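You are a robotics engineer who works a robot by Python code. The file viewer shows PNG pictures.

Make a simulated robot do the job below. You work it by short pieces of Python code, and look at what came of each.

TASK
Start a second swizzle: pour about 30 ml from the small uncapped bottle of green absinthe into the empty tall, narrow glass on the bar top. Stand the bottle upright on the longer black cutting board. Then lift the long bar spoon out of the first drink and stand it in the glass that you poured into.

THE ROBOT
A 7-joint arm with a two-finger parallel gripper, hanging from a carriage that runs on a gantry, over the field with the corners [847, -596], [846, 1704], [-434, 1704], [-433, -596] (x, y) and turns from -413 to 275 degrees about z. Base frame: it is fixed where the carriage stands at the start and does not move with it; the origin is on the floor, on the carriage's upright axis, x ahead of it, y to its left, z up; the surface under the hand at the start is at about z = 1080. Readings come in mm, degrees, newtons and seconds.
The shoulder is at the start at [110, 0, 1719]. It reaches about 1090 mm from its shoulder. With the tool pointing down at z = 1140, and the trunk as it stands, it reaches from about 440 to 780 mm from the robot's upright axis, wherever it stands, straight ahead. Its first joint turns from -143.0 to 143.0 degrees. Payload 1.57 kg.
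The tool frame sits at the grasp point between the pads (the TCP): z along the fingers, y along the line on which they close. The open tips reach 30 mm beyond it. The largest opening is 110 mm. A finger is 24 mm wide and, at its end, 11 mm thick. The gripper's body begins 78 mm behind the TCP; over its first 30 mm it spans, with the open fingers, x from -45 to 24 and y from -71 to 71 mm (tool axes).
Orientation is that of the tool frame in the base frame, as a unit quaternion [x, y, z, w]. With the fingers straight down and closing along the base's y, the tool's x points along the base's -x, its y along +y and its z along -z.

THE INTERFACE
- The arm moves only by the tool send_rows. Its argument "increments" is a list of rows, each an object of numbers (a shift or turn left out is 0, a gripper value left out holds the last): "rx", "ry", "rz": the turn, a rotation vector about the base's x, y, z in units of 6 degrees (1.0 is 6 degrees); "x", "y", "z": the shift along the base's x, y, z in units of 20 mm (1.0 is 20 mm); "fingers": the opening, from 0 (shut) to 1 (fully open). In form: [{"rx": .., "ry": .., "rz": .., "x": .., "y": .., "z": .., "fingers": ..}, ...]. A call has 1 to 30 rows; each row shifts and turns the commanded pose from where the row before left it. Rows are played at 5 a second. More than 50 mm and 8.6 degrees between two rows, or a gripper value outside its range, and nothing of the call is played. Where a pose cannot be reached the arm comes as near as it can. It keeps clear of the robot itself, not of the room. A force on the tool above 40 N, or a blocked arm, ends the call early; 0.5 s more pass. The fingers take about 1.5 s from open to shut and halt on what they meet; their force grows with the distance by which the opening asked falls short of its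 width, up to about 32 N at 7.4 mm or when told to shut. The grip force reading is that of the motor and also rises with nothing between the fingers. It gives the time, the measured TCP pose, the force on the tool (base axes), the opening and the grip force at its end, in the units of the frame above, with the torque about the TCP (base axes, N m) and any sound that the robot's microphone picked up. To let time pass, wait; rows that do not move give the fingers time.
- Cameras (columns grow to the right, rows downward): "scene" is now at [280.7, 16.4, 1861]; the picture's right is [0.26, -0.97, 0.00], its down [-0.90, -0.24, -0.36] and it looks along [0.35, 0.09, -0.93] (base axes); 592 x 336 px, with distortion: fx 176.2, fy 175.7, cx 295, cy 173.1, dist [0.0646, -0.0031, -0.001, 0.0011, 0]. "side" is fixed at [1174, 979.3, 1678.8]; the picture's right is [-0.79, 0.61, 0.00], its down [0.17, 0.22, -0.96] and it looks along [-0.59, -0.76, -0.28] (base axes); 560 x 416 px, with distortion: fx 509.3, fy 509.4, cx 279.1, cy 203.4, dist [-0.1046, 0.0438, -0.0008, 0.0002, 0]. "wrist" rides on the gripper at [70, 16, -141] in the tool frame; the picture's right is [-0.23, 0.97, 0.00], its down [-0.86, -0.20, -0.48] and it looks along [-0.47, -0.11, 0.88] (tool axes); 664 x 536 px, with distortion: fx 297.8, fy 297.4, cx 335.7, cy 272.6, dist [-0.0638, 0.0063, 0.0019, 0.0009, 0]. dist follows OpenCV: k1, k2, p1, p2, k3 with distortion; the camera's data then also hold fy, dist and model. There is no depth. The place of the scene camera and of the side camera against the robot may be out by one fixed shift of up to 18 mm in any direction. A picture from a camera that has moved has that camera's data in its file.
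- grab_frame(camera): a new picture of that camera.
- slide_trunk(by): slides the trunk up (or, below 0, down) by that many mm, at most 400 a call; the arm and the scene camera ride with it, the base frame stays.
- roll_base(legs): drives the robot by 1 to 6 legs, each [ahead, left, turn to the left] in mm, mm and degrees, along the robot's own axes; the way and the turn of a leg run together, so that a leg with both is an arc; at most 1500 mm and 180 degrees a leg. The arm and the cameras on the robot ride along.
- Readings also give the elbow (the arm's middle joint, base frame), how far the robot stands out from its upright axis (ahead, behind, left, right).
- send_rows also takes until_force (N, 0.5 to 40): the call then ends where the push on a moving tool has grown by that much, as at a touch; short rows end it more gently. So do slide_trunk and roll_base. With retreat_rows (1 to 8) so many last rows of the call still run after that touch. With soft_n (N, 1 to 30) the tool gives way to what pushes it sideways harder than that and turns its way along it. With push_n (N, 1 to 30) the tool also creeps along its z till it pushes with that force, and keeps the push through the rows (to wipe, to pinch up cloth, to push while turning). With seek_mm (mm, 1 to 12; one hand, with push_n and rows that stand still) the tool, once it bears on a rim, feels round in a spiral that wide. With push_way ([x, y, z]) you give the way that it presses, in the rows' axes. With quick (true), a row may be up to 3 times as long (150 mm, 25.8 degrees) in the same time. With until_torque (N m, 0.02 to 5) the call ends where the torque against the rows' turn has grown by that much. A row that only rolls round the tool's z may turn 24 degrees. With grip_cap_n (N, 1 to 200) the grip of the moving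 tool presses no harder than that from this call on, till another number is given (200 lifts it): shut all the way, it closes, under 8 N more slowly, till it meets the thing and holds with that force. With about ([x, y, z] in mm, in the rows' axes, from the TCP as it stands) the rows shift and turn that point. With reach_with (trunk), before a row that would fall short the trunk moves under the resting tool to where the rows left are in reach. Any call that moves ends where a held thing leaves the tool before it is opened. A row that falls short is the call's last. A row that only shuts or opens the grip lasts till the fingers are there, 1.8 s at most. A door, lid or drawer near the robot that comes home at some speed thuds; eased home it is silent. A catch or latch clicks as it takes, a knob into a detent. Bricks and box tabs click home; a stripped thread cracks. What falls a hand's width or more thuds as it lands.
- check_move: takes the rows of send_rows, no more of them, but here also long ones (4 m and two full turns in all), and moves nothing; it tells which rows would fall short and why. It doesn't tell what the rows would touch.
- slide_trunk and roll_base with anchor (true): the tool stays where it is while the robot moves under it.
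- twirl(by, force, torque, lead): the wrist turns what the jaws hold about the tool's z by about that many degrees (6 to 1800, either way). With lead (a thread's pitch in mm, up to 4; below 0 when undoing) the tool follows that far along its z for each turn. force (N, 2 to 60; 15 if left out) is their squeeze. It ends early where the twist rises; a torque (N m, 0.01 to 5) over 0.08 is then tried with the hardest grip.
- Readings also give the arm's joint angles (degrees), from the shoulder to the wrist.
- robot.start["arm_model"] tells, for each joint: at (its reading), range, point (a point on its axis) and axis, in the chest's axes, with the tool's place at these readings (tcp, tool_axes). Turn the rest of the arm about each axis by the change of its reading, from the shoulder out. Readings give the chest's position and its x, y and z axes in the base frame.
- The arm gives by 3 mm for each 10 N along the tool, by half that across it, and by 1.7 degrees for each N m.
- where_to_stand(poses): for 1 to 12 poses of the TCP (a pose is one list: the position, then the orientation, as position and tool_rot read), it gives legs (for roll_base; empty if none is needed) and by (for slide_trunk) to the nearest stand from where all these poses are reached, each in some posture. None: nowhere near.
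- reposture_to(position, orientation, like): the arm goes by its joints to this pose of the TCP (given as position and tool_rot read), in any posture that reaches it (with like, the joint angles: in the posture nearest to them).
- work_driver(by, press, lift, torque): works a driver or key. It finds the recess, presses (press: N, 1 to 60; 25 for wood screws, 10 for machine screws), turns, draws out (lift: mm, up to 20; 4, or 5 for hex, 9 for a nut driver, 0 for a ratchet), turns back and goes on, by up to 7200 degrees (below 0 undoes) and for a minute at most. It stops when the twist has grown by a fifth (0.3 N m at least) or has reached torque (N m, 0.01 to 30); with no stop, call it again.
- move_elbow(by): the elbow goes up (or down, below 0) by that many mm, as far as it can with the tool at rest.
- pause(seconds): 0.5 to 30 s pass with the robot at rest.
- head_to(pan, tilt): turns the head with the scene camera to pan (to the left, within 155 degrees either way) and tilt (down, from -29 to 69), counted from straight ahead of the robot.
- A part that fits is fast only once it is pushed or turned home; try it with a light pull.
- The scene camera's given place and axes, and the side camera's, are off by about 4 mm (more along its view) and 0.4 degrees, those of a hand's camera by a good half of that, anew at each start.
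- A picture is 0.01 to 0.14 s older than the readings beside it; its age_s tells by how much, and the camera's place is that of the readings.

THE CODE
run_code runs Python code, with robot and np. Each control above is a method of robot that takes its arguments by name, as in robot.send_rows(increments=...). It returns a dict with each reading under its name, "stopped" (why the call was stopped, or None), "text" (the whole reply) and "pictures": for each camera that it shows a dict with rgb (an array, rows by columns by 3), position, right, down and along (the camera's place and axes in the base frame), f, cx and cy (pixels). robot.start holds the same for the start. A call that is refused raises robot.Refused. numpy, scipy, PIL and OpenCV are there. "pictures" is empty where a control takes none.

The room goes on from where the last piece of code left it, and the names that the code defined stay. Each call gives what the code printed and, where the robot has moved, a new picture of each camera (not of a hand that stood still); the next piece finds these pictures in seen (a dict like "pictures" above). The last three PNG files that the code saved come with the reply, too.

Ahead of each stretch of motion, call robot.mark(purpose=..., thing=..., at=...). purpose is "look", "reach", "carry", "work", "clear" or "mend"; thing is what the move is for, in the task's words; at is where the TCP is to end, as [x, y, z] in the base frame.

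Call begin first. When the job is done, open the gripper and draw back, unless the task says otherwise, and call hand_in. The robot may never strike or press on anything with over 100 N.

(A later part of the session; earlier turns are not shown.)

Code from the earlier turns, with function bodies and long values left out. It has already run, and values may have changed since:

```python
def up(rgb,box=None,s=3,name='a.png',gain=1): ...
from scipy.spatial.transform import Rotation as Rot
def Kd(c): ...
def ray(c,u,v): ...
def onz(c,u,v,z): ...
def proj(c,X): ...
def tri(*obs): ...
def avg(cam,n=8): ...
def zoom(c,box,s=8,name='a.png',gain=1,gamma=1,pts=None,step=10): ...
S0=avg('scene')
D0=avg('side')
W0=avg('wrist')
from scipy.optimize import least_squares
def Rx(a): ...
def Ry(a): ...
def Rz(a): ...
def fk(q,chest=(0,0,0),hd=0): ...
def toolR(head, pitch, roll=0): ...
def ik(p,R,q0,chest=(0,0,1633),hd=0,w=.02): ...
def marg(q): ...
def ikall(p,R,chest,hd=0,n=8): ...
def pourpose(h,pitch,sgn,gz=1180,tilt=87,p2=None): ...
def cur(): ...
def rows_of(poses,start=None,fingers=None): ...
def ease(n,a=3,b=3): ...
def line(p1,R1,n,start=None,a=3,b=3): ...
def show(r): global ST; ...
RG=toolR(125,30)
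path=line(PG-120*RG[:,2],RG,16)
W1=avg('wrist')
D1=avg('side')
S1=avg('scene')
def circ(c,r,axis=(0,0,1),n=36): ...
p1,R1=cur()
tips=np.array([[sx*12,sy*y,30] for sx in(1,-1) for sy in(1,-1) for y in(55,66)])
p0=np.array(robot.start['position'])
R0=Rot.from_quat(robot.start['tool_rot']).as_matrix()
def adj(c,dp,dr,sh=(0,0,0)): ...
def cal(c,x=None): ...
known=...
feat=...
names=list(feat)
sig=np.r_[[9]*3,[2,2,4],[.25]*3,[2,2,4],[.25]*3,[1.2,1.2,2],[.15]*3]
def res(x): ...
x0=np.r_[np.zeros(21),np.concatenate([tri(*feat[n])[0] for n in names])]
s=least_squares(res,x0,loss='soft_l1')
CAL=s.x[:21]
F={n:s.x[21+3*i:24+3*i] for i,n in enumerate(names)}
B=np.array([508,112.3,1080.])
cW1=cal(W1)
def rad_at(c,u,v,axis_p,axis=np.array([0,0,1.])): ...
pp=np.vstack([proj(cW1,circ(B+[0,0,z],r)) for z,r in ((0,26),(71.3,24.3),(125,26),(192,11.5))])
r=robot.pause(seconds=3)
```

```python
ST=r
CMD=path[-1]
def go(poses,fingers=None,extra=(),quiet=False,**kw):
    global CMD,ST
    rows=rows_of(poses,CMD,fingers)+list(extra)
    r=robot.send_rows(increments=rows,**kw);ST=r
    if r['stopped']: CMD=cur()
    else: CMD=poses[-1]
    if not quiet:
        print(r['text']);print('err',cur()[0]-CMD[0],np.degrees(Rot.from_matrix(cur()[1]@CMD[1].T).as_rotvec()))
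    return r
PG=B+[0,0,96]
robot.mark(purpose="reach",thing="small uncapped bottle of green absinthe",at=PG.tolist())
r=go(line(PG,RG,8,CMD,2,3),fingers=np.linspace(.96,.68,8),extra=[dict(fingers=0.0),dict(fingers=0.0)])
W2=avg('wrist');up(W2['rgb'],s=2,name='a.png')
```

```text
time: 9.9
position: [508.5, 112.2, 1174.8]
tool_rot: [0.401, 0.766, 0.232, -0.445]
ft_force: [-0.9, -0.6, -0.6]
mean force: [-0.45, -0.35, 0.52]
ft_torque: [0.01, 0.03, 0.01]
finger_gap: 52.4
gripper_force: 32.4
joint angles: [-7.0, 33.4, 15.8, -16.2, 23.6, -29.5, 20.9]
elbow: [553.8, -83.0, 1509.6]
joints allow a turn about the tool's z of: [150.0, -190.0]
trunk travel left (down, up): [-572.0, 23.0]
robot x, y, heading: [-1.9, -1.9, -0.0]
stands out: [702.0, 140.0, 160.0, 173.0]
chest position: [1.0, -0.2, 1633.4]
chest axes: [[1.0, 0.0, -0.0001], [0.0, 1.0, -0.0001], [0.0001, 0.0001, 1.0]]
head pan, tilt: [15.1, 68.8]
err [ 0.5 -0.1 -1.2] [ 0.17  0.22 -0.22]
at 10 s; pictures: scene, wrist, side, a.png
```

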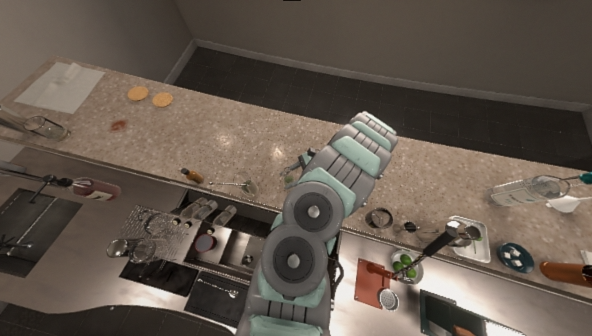

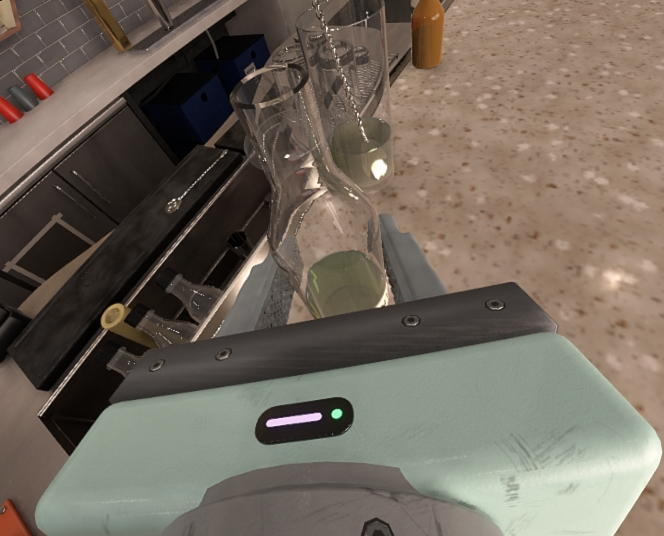

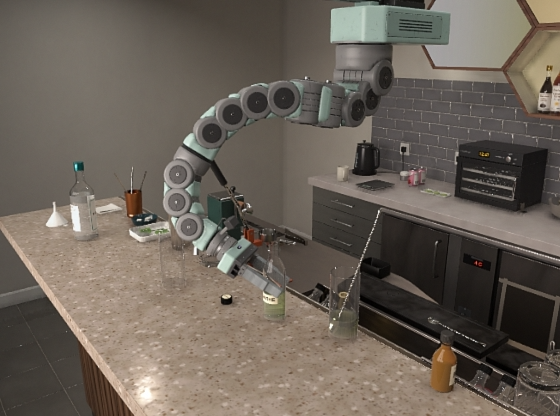

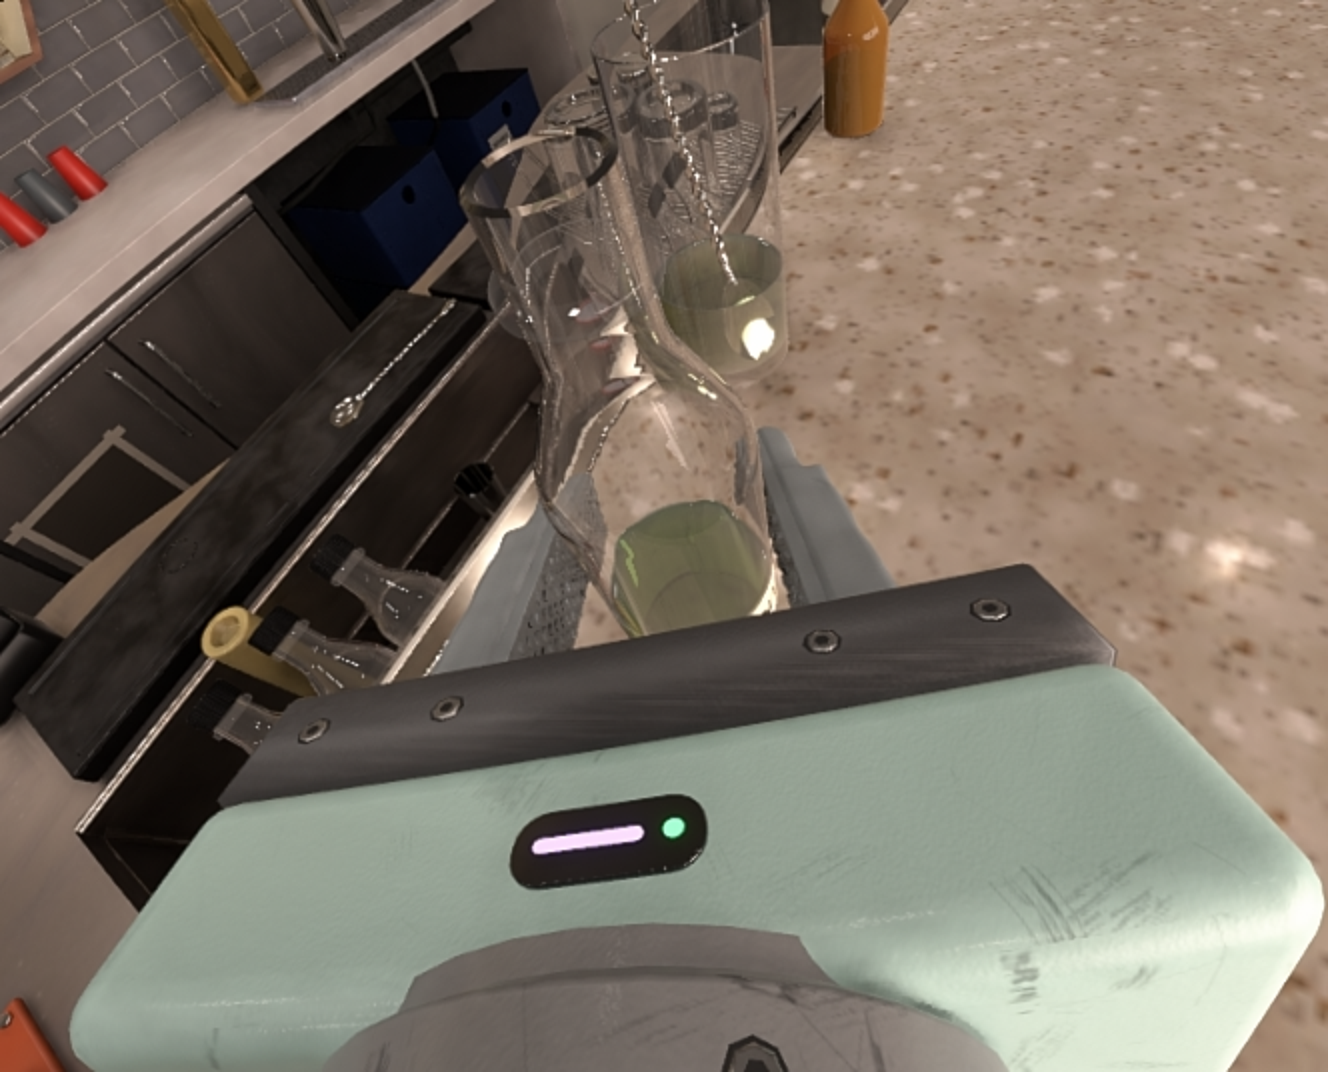

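```python
cW2=cal(W2)
rr=robot.grab_frame(camera='wrist');print(rr['text'])
pp=np.vstack([proj(cW2,circ(B+[0,0,z],r)) for z,r in ((0,26),(71.3,24.3),(125,26),(192,11.5))])
zoom(W2,(215,50,410,330),4,'a.png',pts=pp,step=20)
zoom(W2,(220,50,330,130),10,'b.png')
zoom(W2,(290,235,400,325),10,'c.png')
zs=np.arange(0,192,.25)+.125
def rin(z,zb=6): return np.where(z<zb,0,np.interp(z,[0,126,132,158,164,192],[24.3,24.3,23,11.5,10,9.7]))
def vol(tilt,head=0,zb=6):
    t=np.radians(tilt);r=rin(zs,zb)
    lip=192*np.cos(t)-9.7*np.sin(t)+head
    d=np.clip((lip-zs*np.cos(t))/np.sin(t)/np.maximum(r,1e-6),-1,1)
    return float(np.sum(r**2*(np.arccos(-d)+d*np.sqrt(1-d*d)))*.25/1000)
print('V0',np.pi*24.3**2*(71.3-6)/1000)
for t in np.arange(78,91,1): print(t,round(vol(t),1))
```

```text
taken
V0 121.13666170499087
78 215.5
79 206.9
80 196.6
81 184.8
82 172.2
83 158.9
84 145.3
85 131.4
86 117.4
87 103.5
88 89.8
89 76.3
90 63.3
at 10 s; pictures: a.png, b.png, c.png
```

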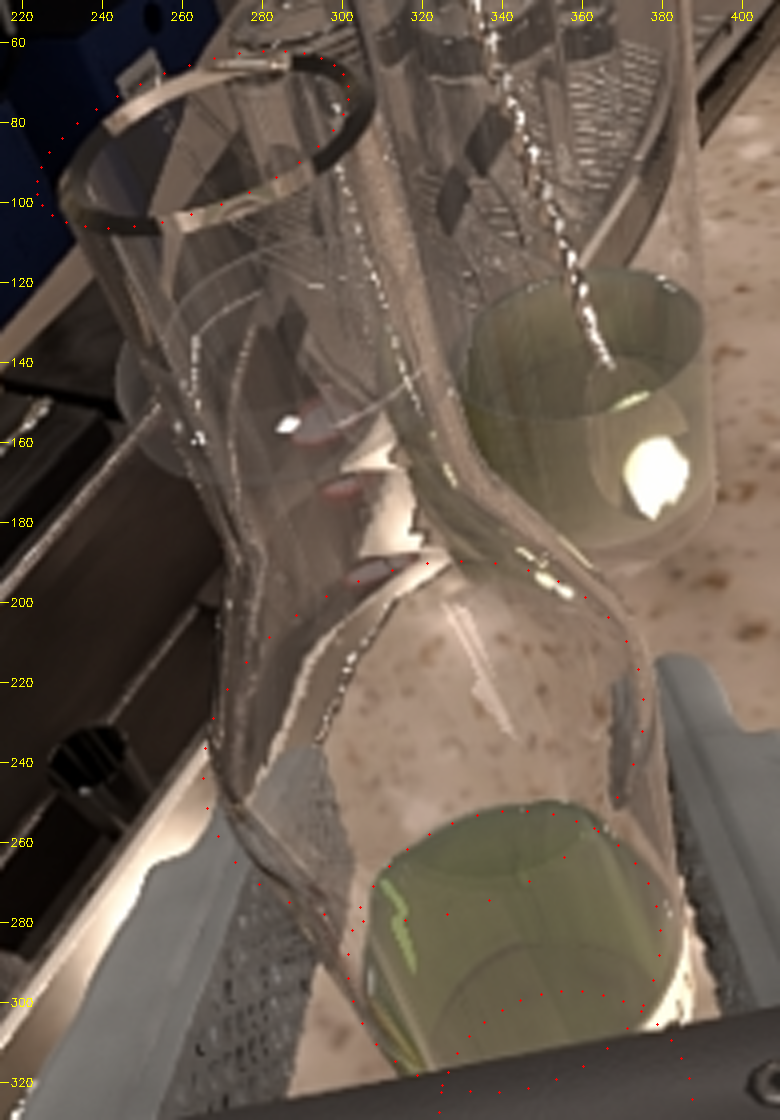

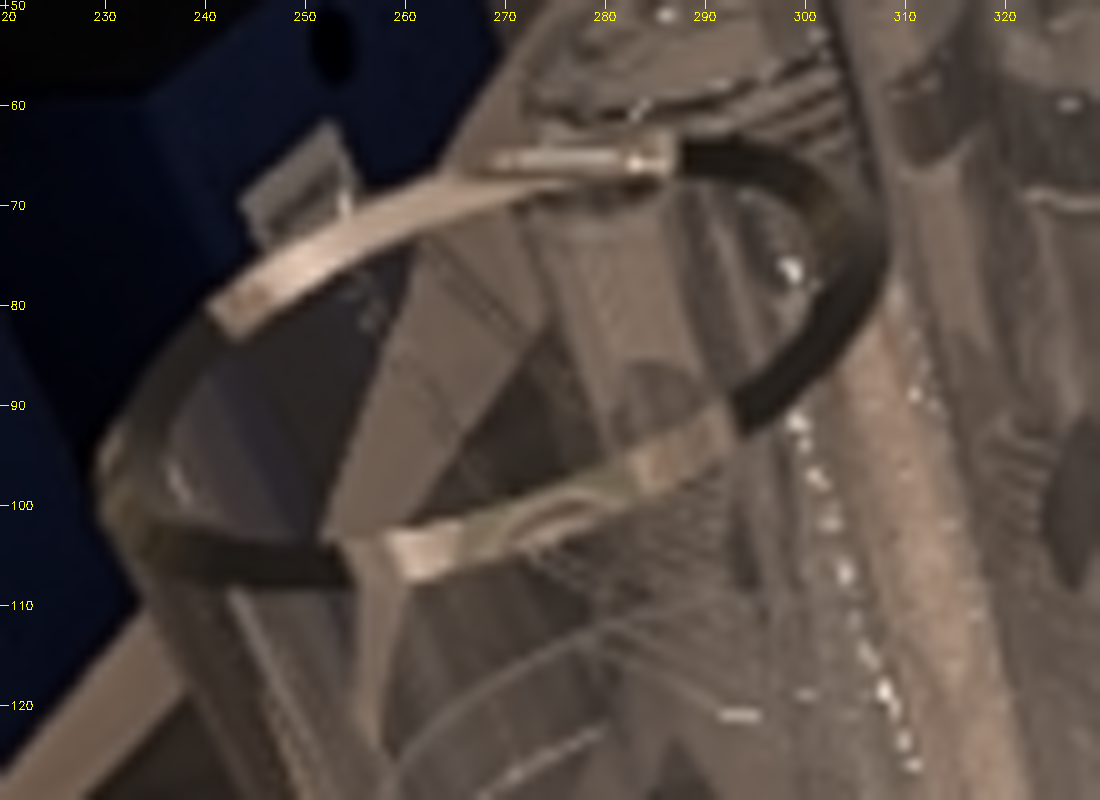

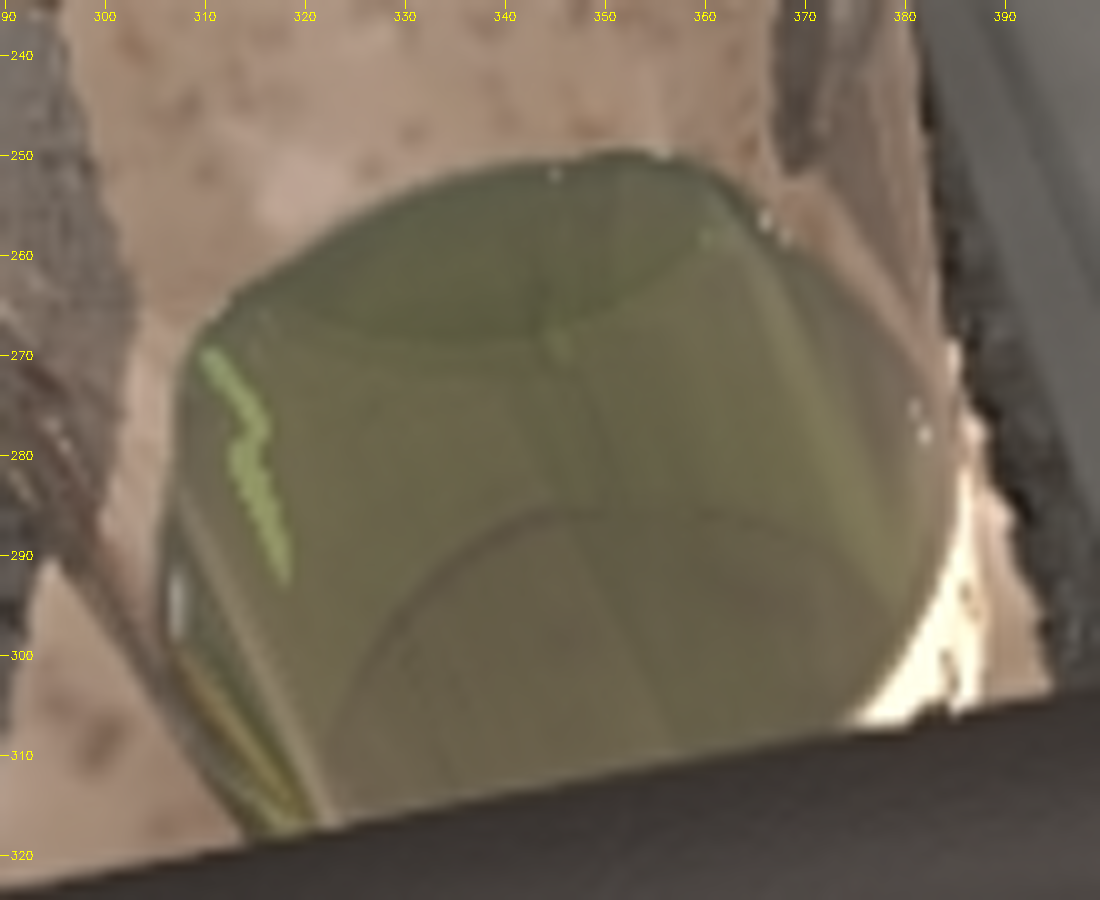

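```python
from scipy.optimize import brentq
p2,R2=cur()
A_T=R2.T@[0,0,1.]
M_T=R2.T@(np.array([509.2,113.2,1272])-p2)   # mouth centre in the tool frame
print(A_T,M_T)
G=np.array([618,-201.7,1234.])
def roll_for(tilt,h=125,pitch=30): return brentq(lambda r:(toolR(h,pitch,-r)@A_T)[2]-np.cos(np.radians(tilt)),2,179)
def lip_of(p,R):
    a=R@A_T;d=np.array([0,0,-1.]);d=d-a*(d@a);d/=np.linalg.norm(d);return p+R@M_T+11.5*d
def pour_pose(tilt,back=8,above=14,h=125):
    R=toolR(h,30,-roll_for(tilt,h));a=R@A_T;ah=a*[1,1,0];ah/=np.linalg.norm(ah)
    return G-back*ah+[0,0,above]-lip_of(np.zeros(3),R),R
PP,RP=pour_pose(88);print(PP,roll_for(88),pour_pose(82)[0])
qn=np.array(ST['joint angles'])
for pl in ([520,97,1215],[535,80,1225],[545,70,1230]):
    q,e=ik(np.array(pl,float),RG,qn,(0,0,1633),w=.05);print(pl,q.round(),round(e,1))
for cz in (1633,1655):
 for b in ((70,-150),(90,-150),(110,-150),(130,-150),(110,-120),(130,-120)):
    qq,e=ik(PP,RP,q+[10,0,0,0,0,0,-100],(*b,cz),w=0.02);print(cz,b,qq.round(1),round(e,1))
```

```text
[ 0.87 -0.   -0.5 ] [ 84.61   1.   -47.85]
[ 657.47 -103.84 1255.38] 106.36552001215023 [ 663.85 -106.4  1245.09]
[520, 97, 1215] [-11.  35.  21. -15.  16. -31.  23.] 0.1
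[535, 80, 1225] [ -7.  35.  18. -14.  19. -33.  24.] 0.1
[545, 70, 1230] [ -4.  34.  16. -14.  21. -33.  25.] 0.0
1633 (70, -150) [ 11.7  33.    3.8 -10.   31.8 -36.6 -73.6] 0.0
1633 (90, -150) [  1.6  34.3  12.1 -11.9  23.6 -35.8 -78.3] 0.0
1633 (110, -150) [ -7.4  35.2  19.9 -12.5  15.5 -35.5 -80.9] 0.0
1633 (130, -150) [-12.8  36.2  25.4 -13.3   8.6 -34.9 -82.3] 0.1
1633 (110, -120) [ -0.1  34.8  16.  -12.4  17.2 -35.9 -81.8] 0.0
1633 (130, -120) [ -7.2  35.7  22.6 -13.    9.6 -35.6 -83.7] 0.1
1655 (70, -150) [ 13.6  31.6   2.3  -8.9  33.2 -36.6 -72.9] 0.0
1655 (90, -150) [  5.1  33.1   9.1 -11.3  26.8 -35.4 -78.4] 0.0
1655 (110, -150) [ -4.7  34.   17.3 -12.2  19.  -35.1 -81.7] 0.0
1655 (130, -150) [-11.4  34.8  23.5 -12.9  12.2 -34.7 -83.7] 0.0
1655 (110, -120) [  3.1  33.7  13.2 -12.   20.5 -35.5 -82.3] 0.0
1655 (130, -120) [ -5.2  34.5  20.4 -12.6  13.1 -35.2 -84.8] 0.0
at 10 s; pictures: none, as the robot has not moved
```

```python
def box(x0,x1,y0,y1,z0,z1,d=5):
    g=np.stack(np.meshgrid(*[np.linspace(a,b,max(2,int((b-a)/d)+1)) for a,b in((x0,x1),(y0,y1),(z0,z1))]),-1);return g.reshape(-1,3)
def hand_pts(gap):
    return np.vstack([box(-26,26,-75,75,-125,-78),box(-48,-24,-40,40,-128,-78),box(-12,12,gap/2,gap/2+16,-78,30),box(-12,12,-gap/2-16,-gap/2,-78,30),box(-42,42,-42,42,-235,-125,8),box(50,95,-5,40,-175,-128)])
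def bottle_pts():
    return np.vstack([circ(M_T-A_T*(192-z),np.interp(z,[0,128,162,192],[26.3,26.3,12.5,11.5]),A_T) for z in np.arange(0,193,3)])
def dcyl(X,c,r,ztop):
    dr=np.linalg.norm(X[:,:2]-c[:2],axis=1)-r;dz=X[:,2]-ztop
    return np.min(np.where((dr<0)&(dz<0),np.maximum(dr,dz),np.hypot(np.maximum(dr,0),np.maximum(dz,0))))
HP=hand_pts(52.4);BP=bottle_pts()
PL=np.array([548,78,1250.]);BM=np.array([100,-130,0.])
lift=line(PL,RG,7,CMD,2,2)
lift=[(np.r_[CMD[0][:2]+(PL-CMD[0])[:2]*((p[2]-CMD[0][2])/(PL[2]-CMD[0][2]))**1.6,p[2]],R) for p,R in lift]
print(robot.check_move(increments=rows_of(lift,CMD))['text'])
print([round(dcyl(PL+BM*s+HP@RG.T,G,33,G[2])) for s in np.linspace(0,1,6)])
def tilt_path(start,tilt1,n,**k):
    P1,_=pour_pose(tilt1,**k);r1=roll_for(tilt1)
    return [(start[0]+(P1-start[0])*s,toolR(125,30,-r1*s)) for s in ease(n,3,7)]
for p,R in tilt_path((PL+BM,RG),78,20,above=24):
    print(p.round(),round(np.degrees(np.arccos((R@A_T)[2])),1),lip_of(p,R).round(),round(dcyl(p+HP@R.T,G,33,G[2])),round(dcyl(p+BP@R.T,G,33,G[2])))
for t in (80,84,86,88,90):
    p,R=pour_pose(t,above=16);print(t,p.round(),round(dcyl(p+HP@R.T,G,33,G[2])),round(dcyl(p+BP@R.T,G,33,G[2])))
```

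```text
every row is in reach
[102, 88, 73, 58, 46, 34]
[ 648.  -53. 1250.] 1.5 [ 636.  -58. 1347.] 32 94
[ 649.  -55. 1250.] 4.1 [ 634.  -64. 1346.] 29 93
[ 650.  -58. 1250.] 8.1 [ 630.  -71. 1345.] 24 90
[ 651.  -61. 1250.] 13.5 [ 625.  -81. 1342.] 18 87
[ 653.  -65. 1250.] 18.9 [ 620.  -91. 1338.] 17 83
[ 654.  -69. 1249.] 24.2 [ 616. -101. 1334.] 18 78
[ 655.  -73. 1249.] 29.5 [ 613. -111. 1329.] 19 73
[ 656.  -77. 1249.] 34.8 [ 611. -121. 1323.] 19 67
[ 658.  -80. 1249.] 40.1 [ 609. -131. 1317.] 18 61
[ 659.  -84. 1249.] 45.3 [ 608. -141. 1310.] 17 56
[ 660.  -88. 1249.] 50.5 [ 608. -150. 1303.] 16 50
[ 662.  -92. 1249.] 55.7 [ 608. -160. 1295.] 21 45
[ 663.  -95. 1249.] 60.8 [ 610. -168. 1287.] 29 39
[ 664.  -99. 1249.] 65.2 [ 612. -175. 1280.] 35 33
[ 665. -102. 1248.] 68.9 [ 614. -181. 1274.] 40 28
[ 666. -104. 1248.] 72.0 [ 616. -186. 1268.] 44 24
[ 666. -106. 1248.] 74.4 [ 618. -190. 1264.] 47 21
[ 667. -107. 1248.] 76.2 [ 620. -192. 1261.] 49 19
[ 667. -108. 1248.] 77.4 [ 621. -194. 1259.] 50 17
[ 667. -109. 1248.] 78.0 [ 622. -195. 1258.] 51 16
80 [ 666. -107. 1244.] 49 11
84 [ 662. -105. 1251.] 51 12
86 [ 660. -105. 1254.] 53 13
88 [ 657. -104. 1257.] 54 14
90 [ 655. -103. 1261.] 55 15
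at 10 s; pictures: scene, wrist, side
```

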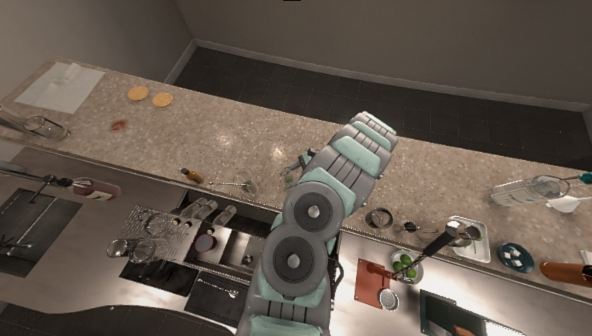

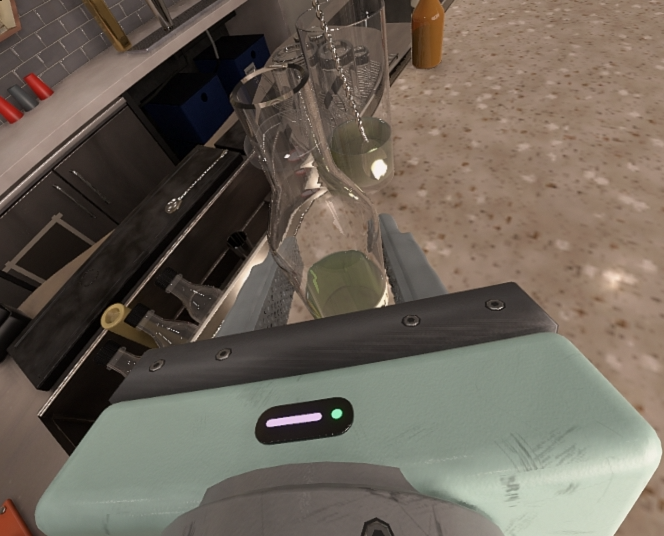

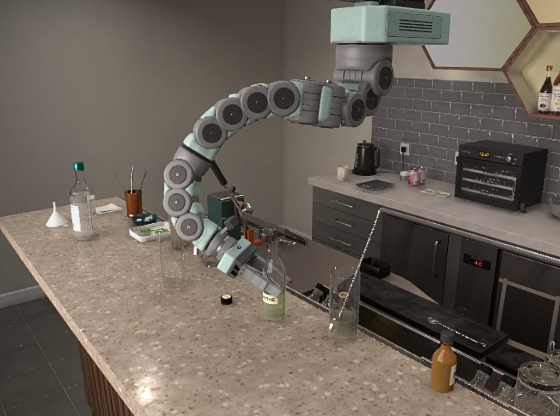

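```python
BM=np.array([100,-118,0.])
robot.mark(purpose="carry",thing="small uncapped bottle of green absinthe",at=(PL+BM).tolist())
r=go(lift)
if not r['stopped'] and abs(cur()[0][2]-PL[2])<5 and r['finger_gap']>45:
    r=robot.roll_base(legs=[[BM[0],BM[1],0]]);show(r)
    r=robot.pause(seconds=5);show(r)
W3=avg('wrist');D3=avg('side',16);S3=avg('scene')
```

```text
time: 11.8
position: [548.3, 78.2, 1249.9]
tool_rot: [0.402, 0.766, 0.233, -0.444]
ft_force: [0.6, 0.1, -3.2]
ft_torque: [-0.01, 0.0, 0.02]
finger_gap: 52.4
gripper_force: 32.0
joint angles: [-14.9, 34.9, 23.3, -12.1, 15.9, -35.4, 26.5]
elbow: [545.9, -91.4, 1553.6]
joints allow a turn about the tool's z of: [140.0, -190.0]
trunk travel left (down, up): [-572.0, 23.0]
robot x, y, heading: [-1.9, -1.9, -0.0]
stands out: [736.0, 140.0, 126.0, 197.0]
chest position: [-0.7, 0.2, 1633.6]
chest axes: [[1.0, 0.0, -0.0002], [0.0, 1.0, 0.0], [0.0002, 0.0, 1.0]]
head pan, tilt: [15.1, 68.8]
err [ 0.3  0.2 -0.1] [ 0.16  0.11 -0.38]
time: 13.3
position: [648.0, -38.9, 1248.9]
tool_rot: [0.401, 0.766, 0.233, -0.445]
ft_force: [-0.3, 0.2, -3.3]
ft_torque: [0.06, 0.02, -0.02]
finger_gap: 52.4
gripper_force: 31.9
joint angles: [-14.9, 34.9, 23.3, -12.1, 15.9, -35.4, 26.5]
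elbow: [647.4, -210.6, 1554.3]
trunk travel left (down, up): [-572.0, 23.0]
robot x, y, heading: [100.0, -118.5, 0.3]
stands out: [736.0, 140.0, 126.0, 197.0]
chest position: [99.2, -117.2, 1634.3]
chest axes: [[1.0, 0.0, -0.0002], [0.0, 1.0, 0.0], [0.0002, 0.0, 1.0]]
head pan, tilt: [15.1, 68.8]
time: 18.3
position: [647.1, -39.8, 1250.2]
tool_rot: [0.402, 0.766, 0.233, -0.444]
ft_force: [0.3, 0.1, -2.1]
mean force: [0.13, -0.01, -3.05]
ft_torque: [-0.01, -0.01, 0.0]
finger_gap: 52.4
gripper_force: 31.4
joint angles: [-14.9, 34.9, 23.3, -12.1, 15.9, -35.4, 26.5]
elbow: [648.3, -211.4, 1554.4]
trunk travel left (down, up): [-572.0, 23.0]
robot x, y, heading: [100.3, -118.9, 0.3]
stands out: [736.0, 140.0, 126.0, 197.0]
chest position: [99.5, -117.7, 1634.3]
chest axes: [[1.0, -0.0001, -0.0002], [0.0001, 1.0, 0.0], [0.0002, 0.0, 1.0]]
head pan, tilt: [15.1, 68.8]
at 18 s; pictures: scene, wrist, side
```

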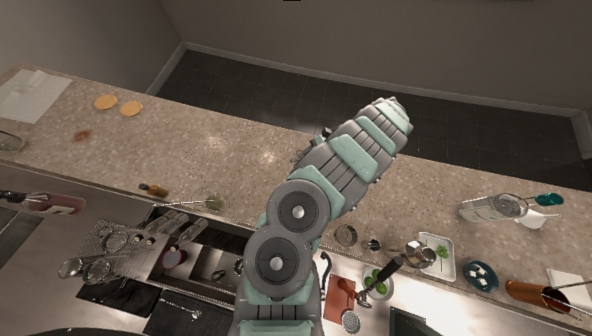

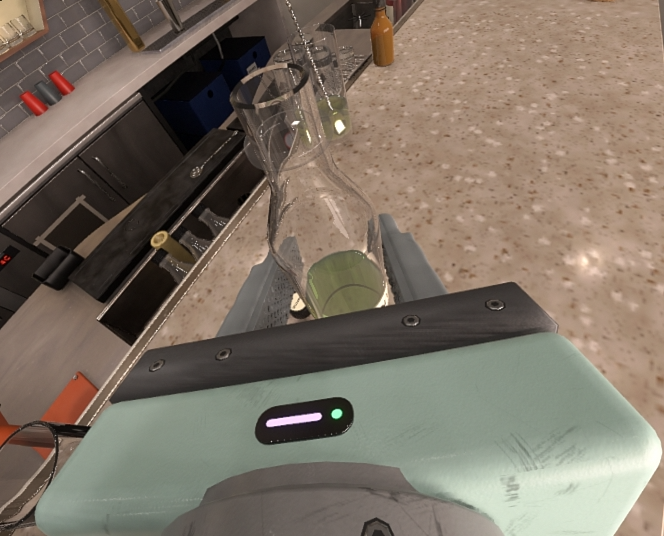

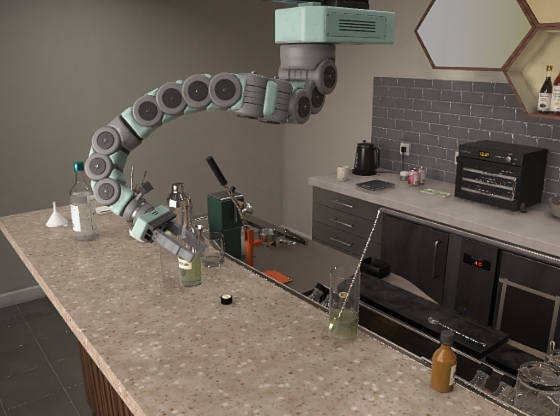

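```python
CMD=(PL+BM+[-.5,.3,0],RG)
def tilt_path(start,tilt1,n,**k):
    P1,_=pour_pose(tilt1,**k);r1=roll_for(tilt1)
    return [(start[0]+(P1-start[0])*s**1.5,toolR(125,30,-r1*s)) for s in ease(n,3,8)]
tp=tilt_path(CMD,78,20,above=24)
print(min(dcyl(p+HP@R.T,G,33,G[2]) for p,R in tp),min(dcyl(p+BP@R.T,G,33,G[2]) for p,R in tp))
ck=robot.check_move(increments=rows_of(tp+[pour_pose(t,above=16) for t in (82,86,90,93)],CMD))['text'];print(ck)
if ck.startswith('every'):
    robot.mark(purpose="work",thing="pour absinthe into the empty tall, narrow glass",at=pour_pose(88,above=16)[0].tolist())
    r=go(tp)
    W4=avg('wrist');D4=avg('side',16)
    def tilt_now(): return float(np.degrees(np.arccos((cur()[1]@A_T)[2])))
    print(tilt_now(),lip_of(*cur()))
    c=cal(W4);zoom(W4,(0,0,420,340),3,'a.png',step=20,pts=np.vstack([proj(c,circ(G,32)),proj(c,circ(G-[0,0,142],30.5))]))
    zoom(D4,(130,180,240,310),8,'b.png')
```

```text
16.8528186408821 16.258974218124926
every row is in reach
time: 22.7
position: [666.9, -107.4, 1250.2]
tool_rot: [-0.282, 0.819, 0.48, -0.14]
ft_force: [0.7, 0.1, -2.8]
ft_torque: [-0.07, 0.02, -0.01]
finger_gap: 52.4
gripper_force: 31.6
joint angles: [8.5, 33.0, 8.7, -10.3, 25.1, -37.1, -65.1]
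elbow: [658.8, -268.8, 1548.5]
joints allow a turn about the tool's z of: [230.0, -110.0]
trunk travel left (down, up): [-572.0, 23.0]
robot x, y, heading: [100.3, -118.9, 0.3]
stands out: [755.0, 140.0, 110.0, 260.0]
chest position: [99.8, -118.7, 1635.1]
chest axes: [[1.0, 0.0, -0.0001], [0.0, 1.0, 0.0], [0.0001, 0.0, 1.0]]
head pan, tilt: [15.1, 68.8]
err [-0.41  1.26  1.96] [-0.12  0.15  0.15]
77.82695168220269 [ 621.54 -193.45 1260.25]
at 23 s; pictures: scene, wrist, side, a.png, b.png
```

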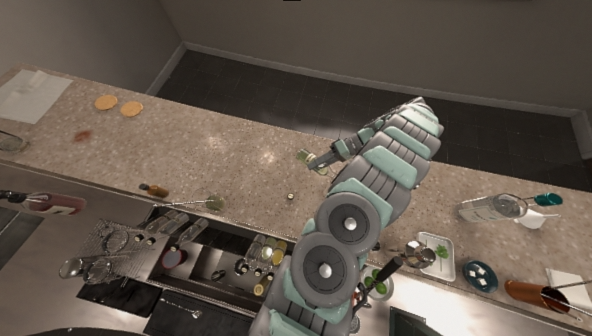

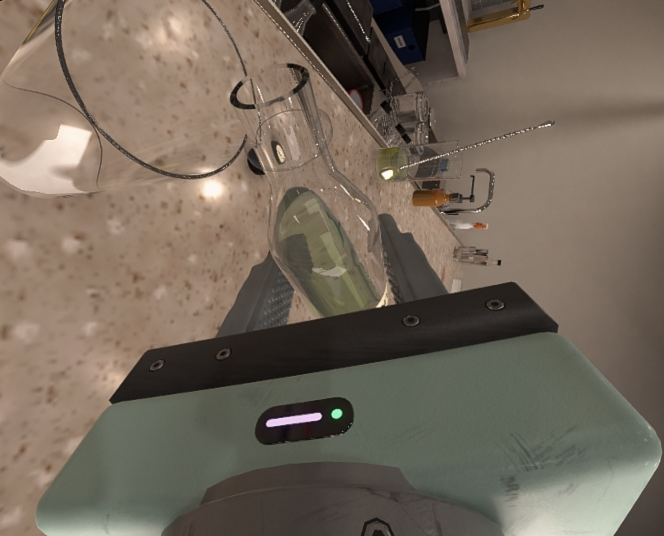

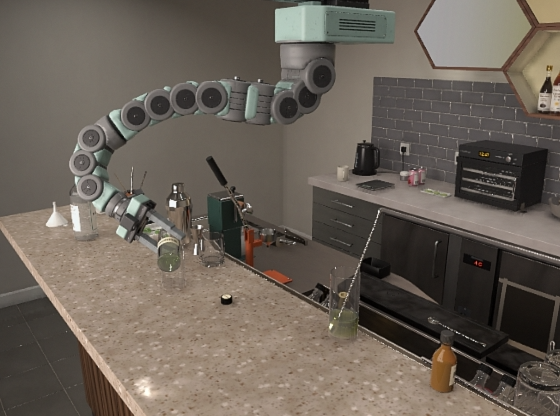

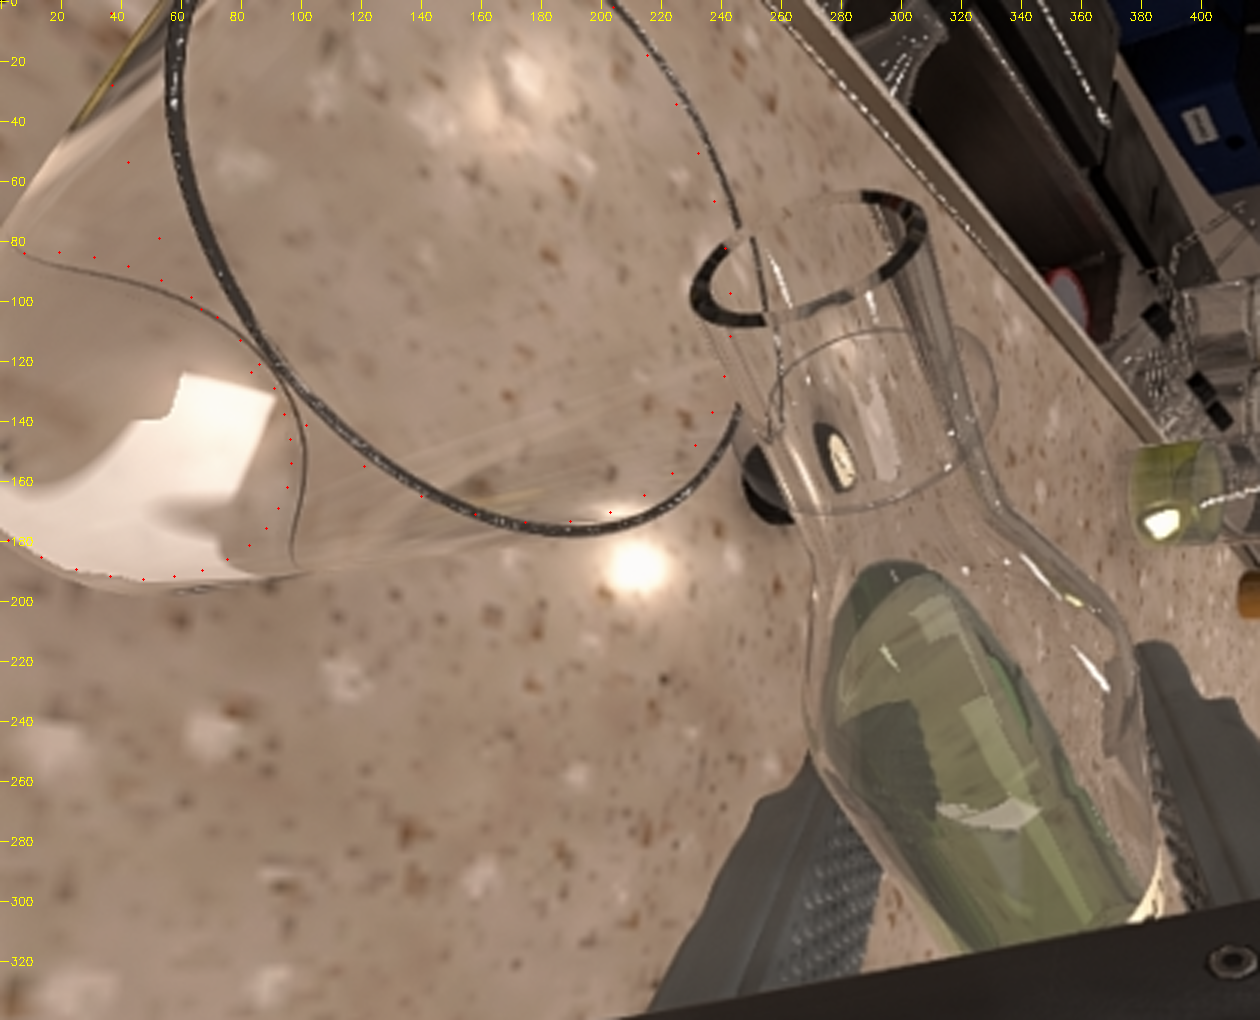

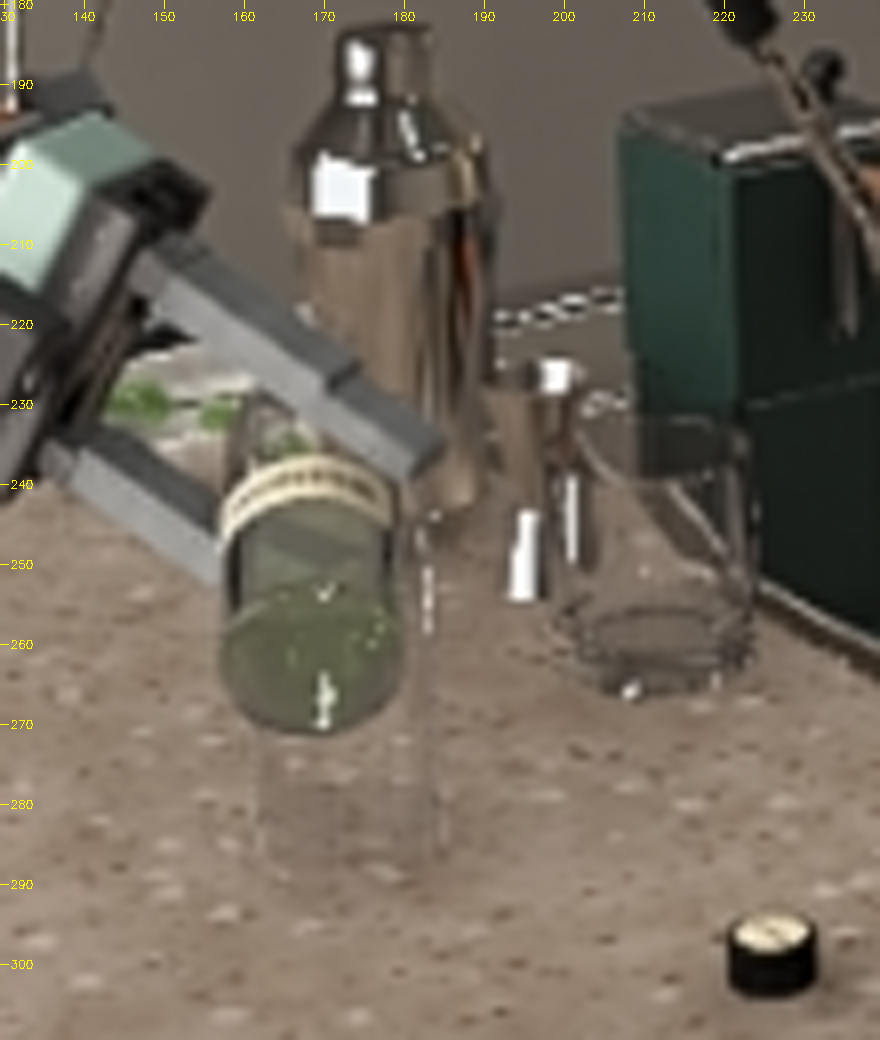

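```python
rim4=[(60,0),(57.5,35),(62,65),(74,96),(100,133),(130,159),(160,172.5),(188,176.5),(215,172),(235,157),(244.5,140),(245,70),(233,38),(207,2)]
rim0=[(346,5.8),(378,42),(346,80.3),(313.2,44)]
def frim(x):
    o=[]
    for c,pts in((cal(W4),rim4),(cal(W0),rim0)):
        o+=[np.linalg.norm(onz(c,u,v,x[2])[:2]-x[:2])-x[3] for u,v in pts]
    return o
s=least_squares(frim,[618,-202,1234,31.5]);print(s.x,np.round(s.fun,1))
if np.linalg.norm(s.x[:3]-G)<6:
    G=s.x[:3].copy()
    r=go([pour_pose(t,above=a,back=7) for t,a in((79,20),(80.3,18.5),(81.6,17),(82.7,16),(83.5,15.5),(84,15))],quiet=True)
    r=robot.pause(seconds=6);show(r);print(tilt_now(),lip_of(*cur()))
    W5=avg('wrist');D5=avg('side',16);zoom(W5,(0,0,420,340),3,'a.png',step=20)
```

```text
[ 619.33 -200.32 1237.76   31.22] [-1.2 -1.1 -0.6 -0.1  0.4  0.7  0.5  0.2  0.4  0.4  0.2 -0.1  0.  -0.9  1.  -1.4 -0.6  2.3]
time: 30.4
position: [662.7, -103.8, 1251.7]
tool_rot: [-0.338, 0.796, 0.491, -0.105]
ft_force: [0.8, -0.2, -3.7]
mean force: [0.0, 0.0, -3.09]
ft_torque: [-0.04, 0.06, -0.03]
finger_gap: 52.4
gripper_force: 32.1
joint angles: [9.1, 33.7, 8.3, -11.3, 24.9, -36.4, -73.7]
elbow: [656.3, -270.2, 1553.5]
trunk travel left (down, up): [-572.0, 23.0]
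robot x, y, heading: [100.3, -118.9, 0.3]
stands out: [752.0, 140.0, 110.0, 260.0]
chest position: [99.8, -118.8, 1635.1]
chest axes: [[1.0, -0.0001, -0.0002], [0.0001, 1.0, 0.0], [0.0002, 0.0, 1.0]]
head pan, tilt: [15.1, 68.8]
84.16942906182295 [ 622.26 -192.84 1250.89]
at 30 s; pictures: scene, wrist, side, a.png
```

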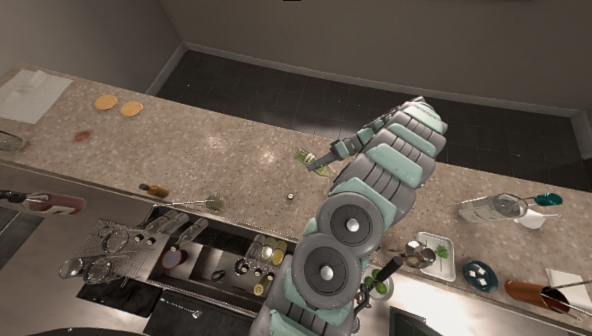

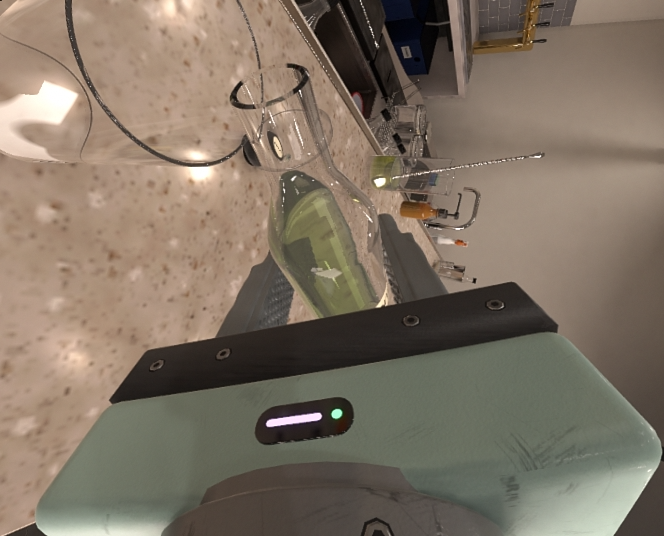

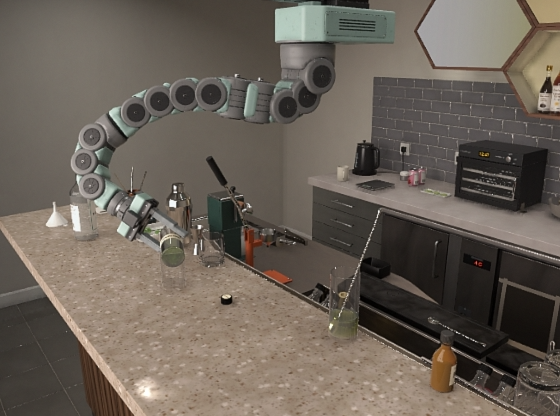

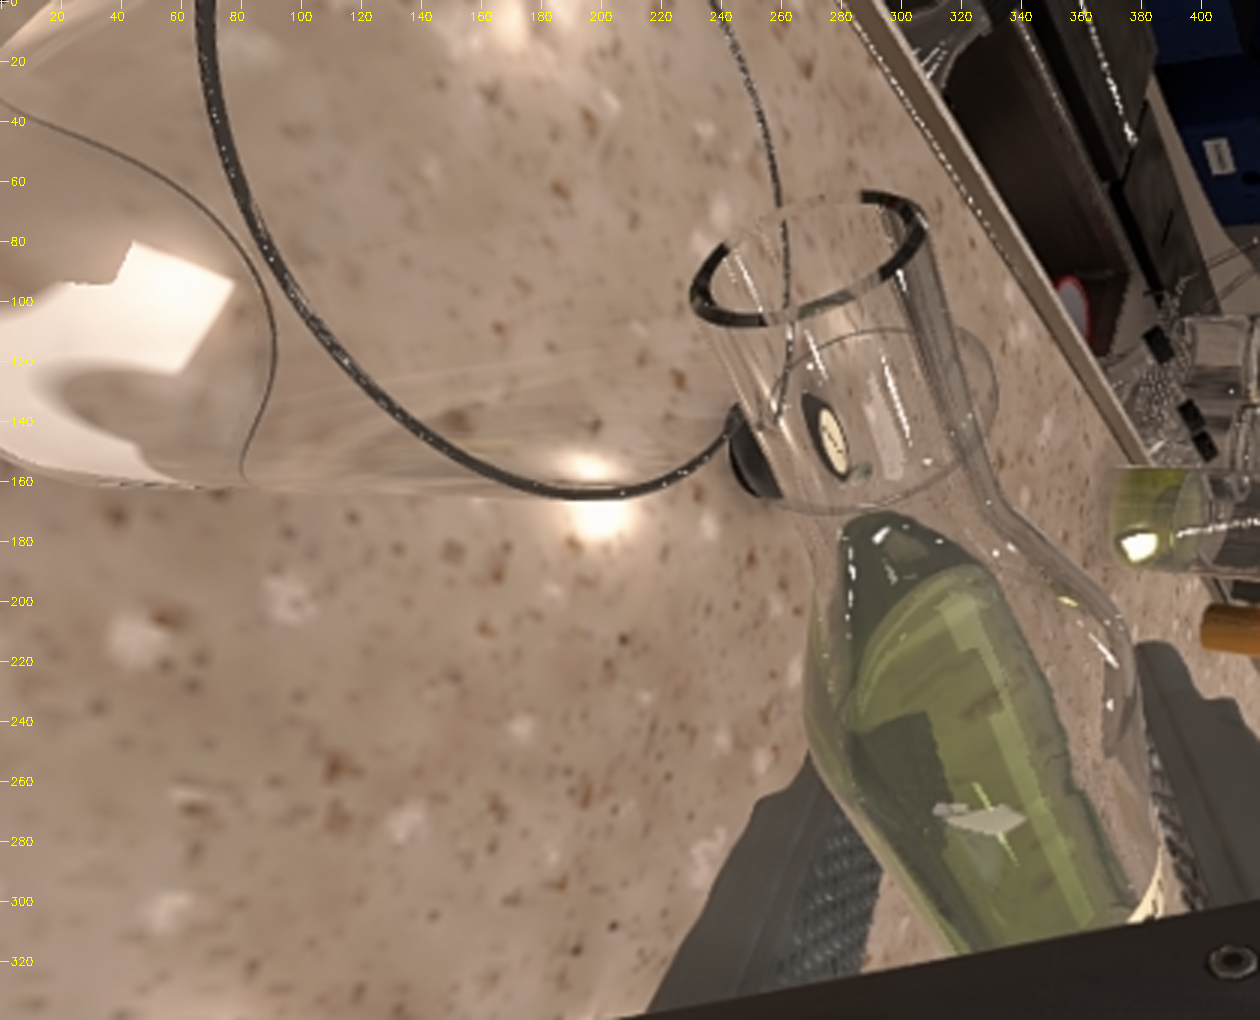

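```python
TC=84
LOG=[]
def tilt_to(t,n=3,hold=0):
    global TC
    r=go([pour_pose(x,above=15,back=7) for x in np.linspace(TC,t,n+1)[1:]],quiet=True,extra=[{'x':0.}]*hold);TC=t
    print('t',r['time'],'tilt',round(tilt_now(),2),'lip',lip_of(*cur())-G,r.get('mean force'),r['stopped'],[l for l in r['text'].split('\n') if 'sound' in l or 'hear' in l])
    LOG.append(r);return r
def strip(rs,name='c.png'):
    up(np.hstack([r['pictures']['wrist']['rgb'][0:240,0:340] for r in rs]),s=2,name=name)
ra=tilt_to(85.4,4);rb=tilt_to(86.3,3,hold=4)
strip([ra,rb])
Dn=avg('side');zoom(Dn,(150,250,200,300),14,'b.png')
```

```text
t 31.5 tilt 85.32 lip [ 3.82  6.84 15.64] None None []
t 33.3 tilt 86.0 lip [ 3.52  7.   15.89] [0.39, 0.0, -2.9] None []
Traceback (most recent call last):
  File "code23", line 12, in <module>
    strip([ra,rb])
    ~~~~~^^^^^^^^^
  File "code23", line 10, in strip
    up(np.hstack([r['pictures']['wrist']['rgb'][0:240,0:340] for r in rs]),s=2,name=name)
                  ~~~~~~~~~~~~~^^^^^^^^^
KeyError: 'wrist'
at 33 s; pictures: scene, wrist, side
```

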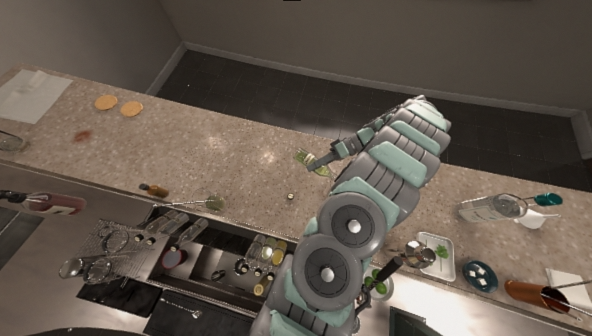

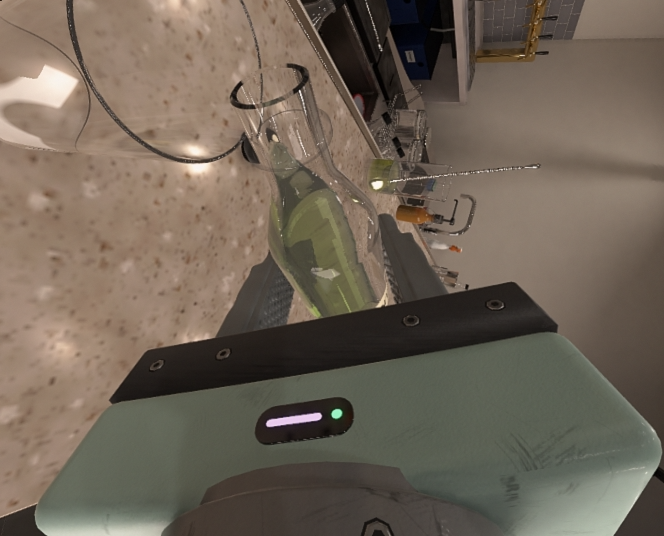

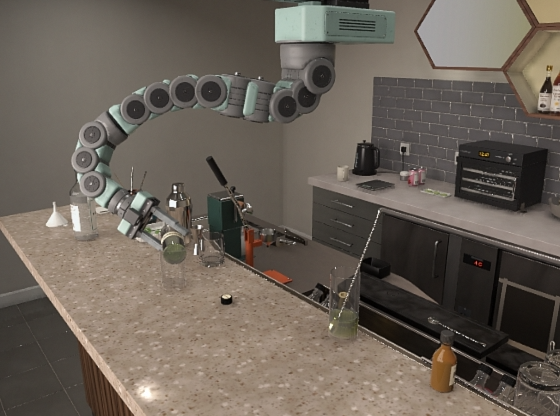

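```python
W6=seen['wrist']
def gf(cam='wrist'): return robot.grab_frame(camera=cam)
tilt_to(87.0,3);ra=gf();tilt_to(87.8,3);rb=gf()
r=robot.pause(seconds=2);ST=r;print(r['time'],tilt_now(),r['mean force']);rc=gf()
strip([ra,rb,rc])
Dn=avg('side',4);zoom(Dn,(150,250,200,300),14,'b.png')
```

```text
t 34.1 tilt 86.72 lip [ 4.41  7.23 15.26] None None []
t 35.4 tilt 87.66 lip [ 2.84  6.8  14.75] None None []
37.9 87.65647240594248 [-0.14, 0.13, -2.95]
at 40 s; pictures: scene, wrist, side, b.png
```

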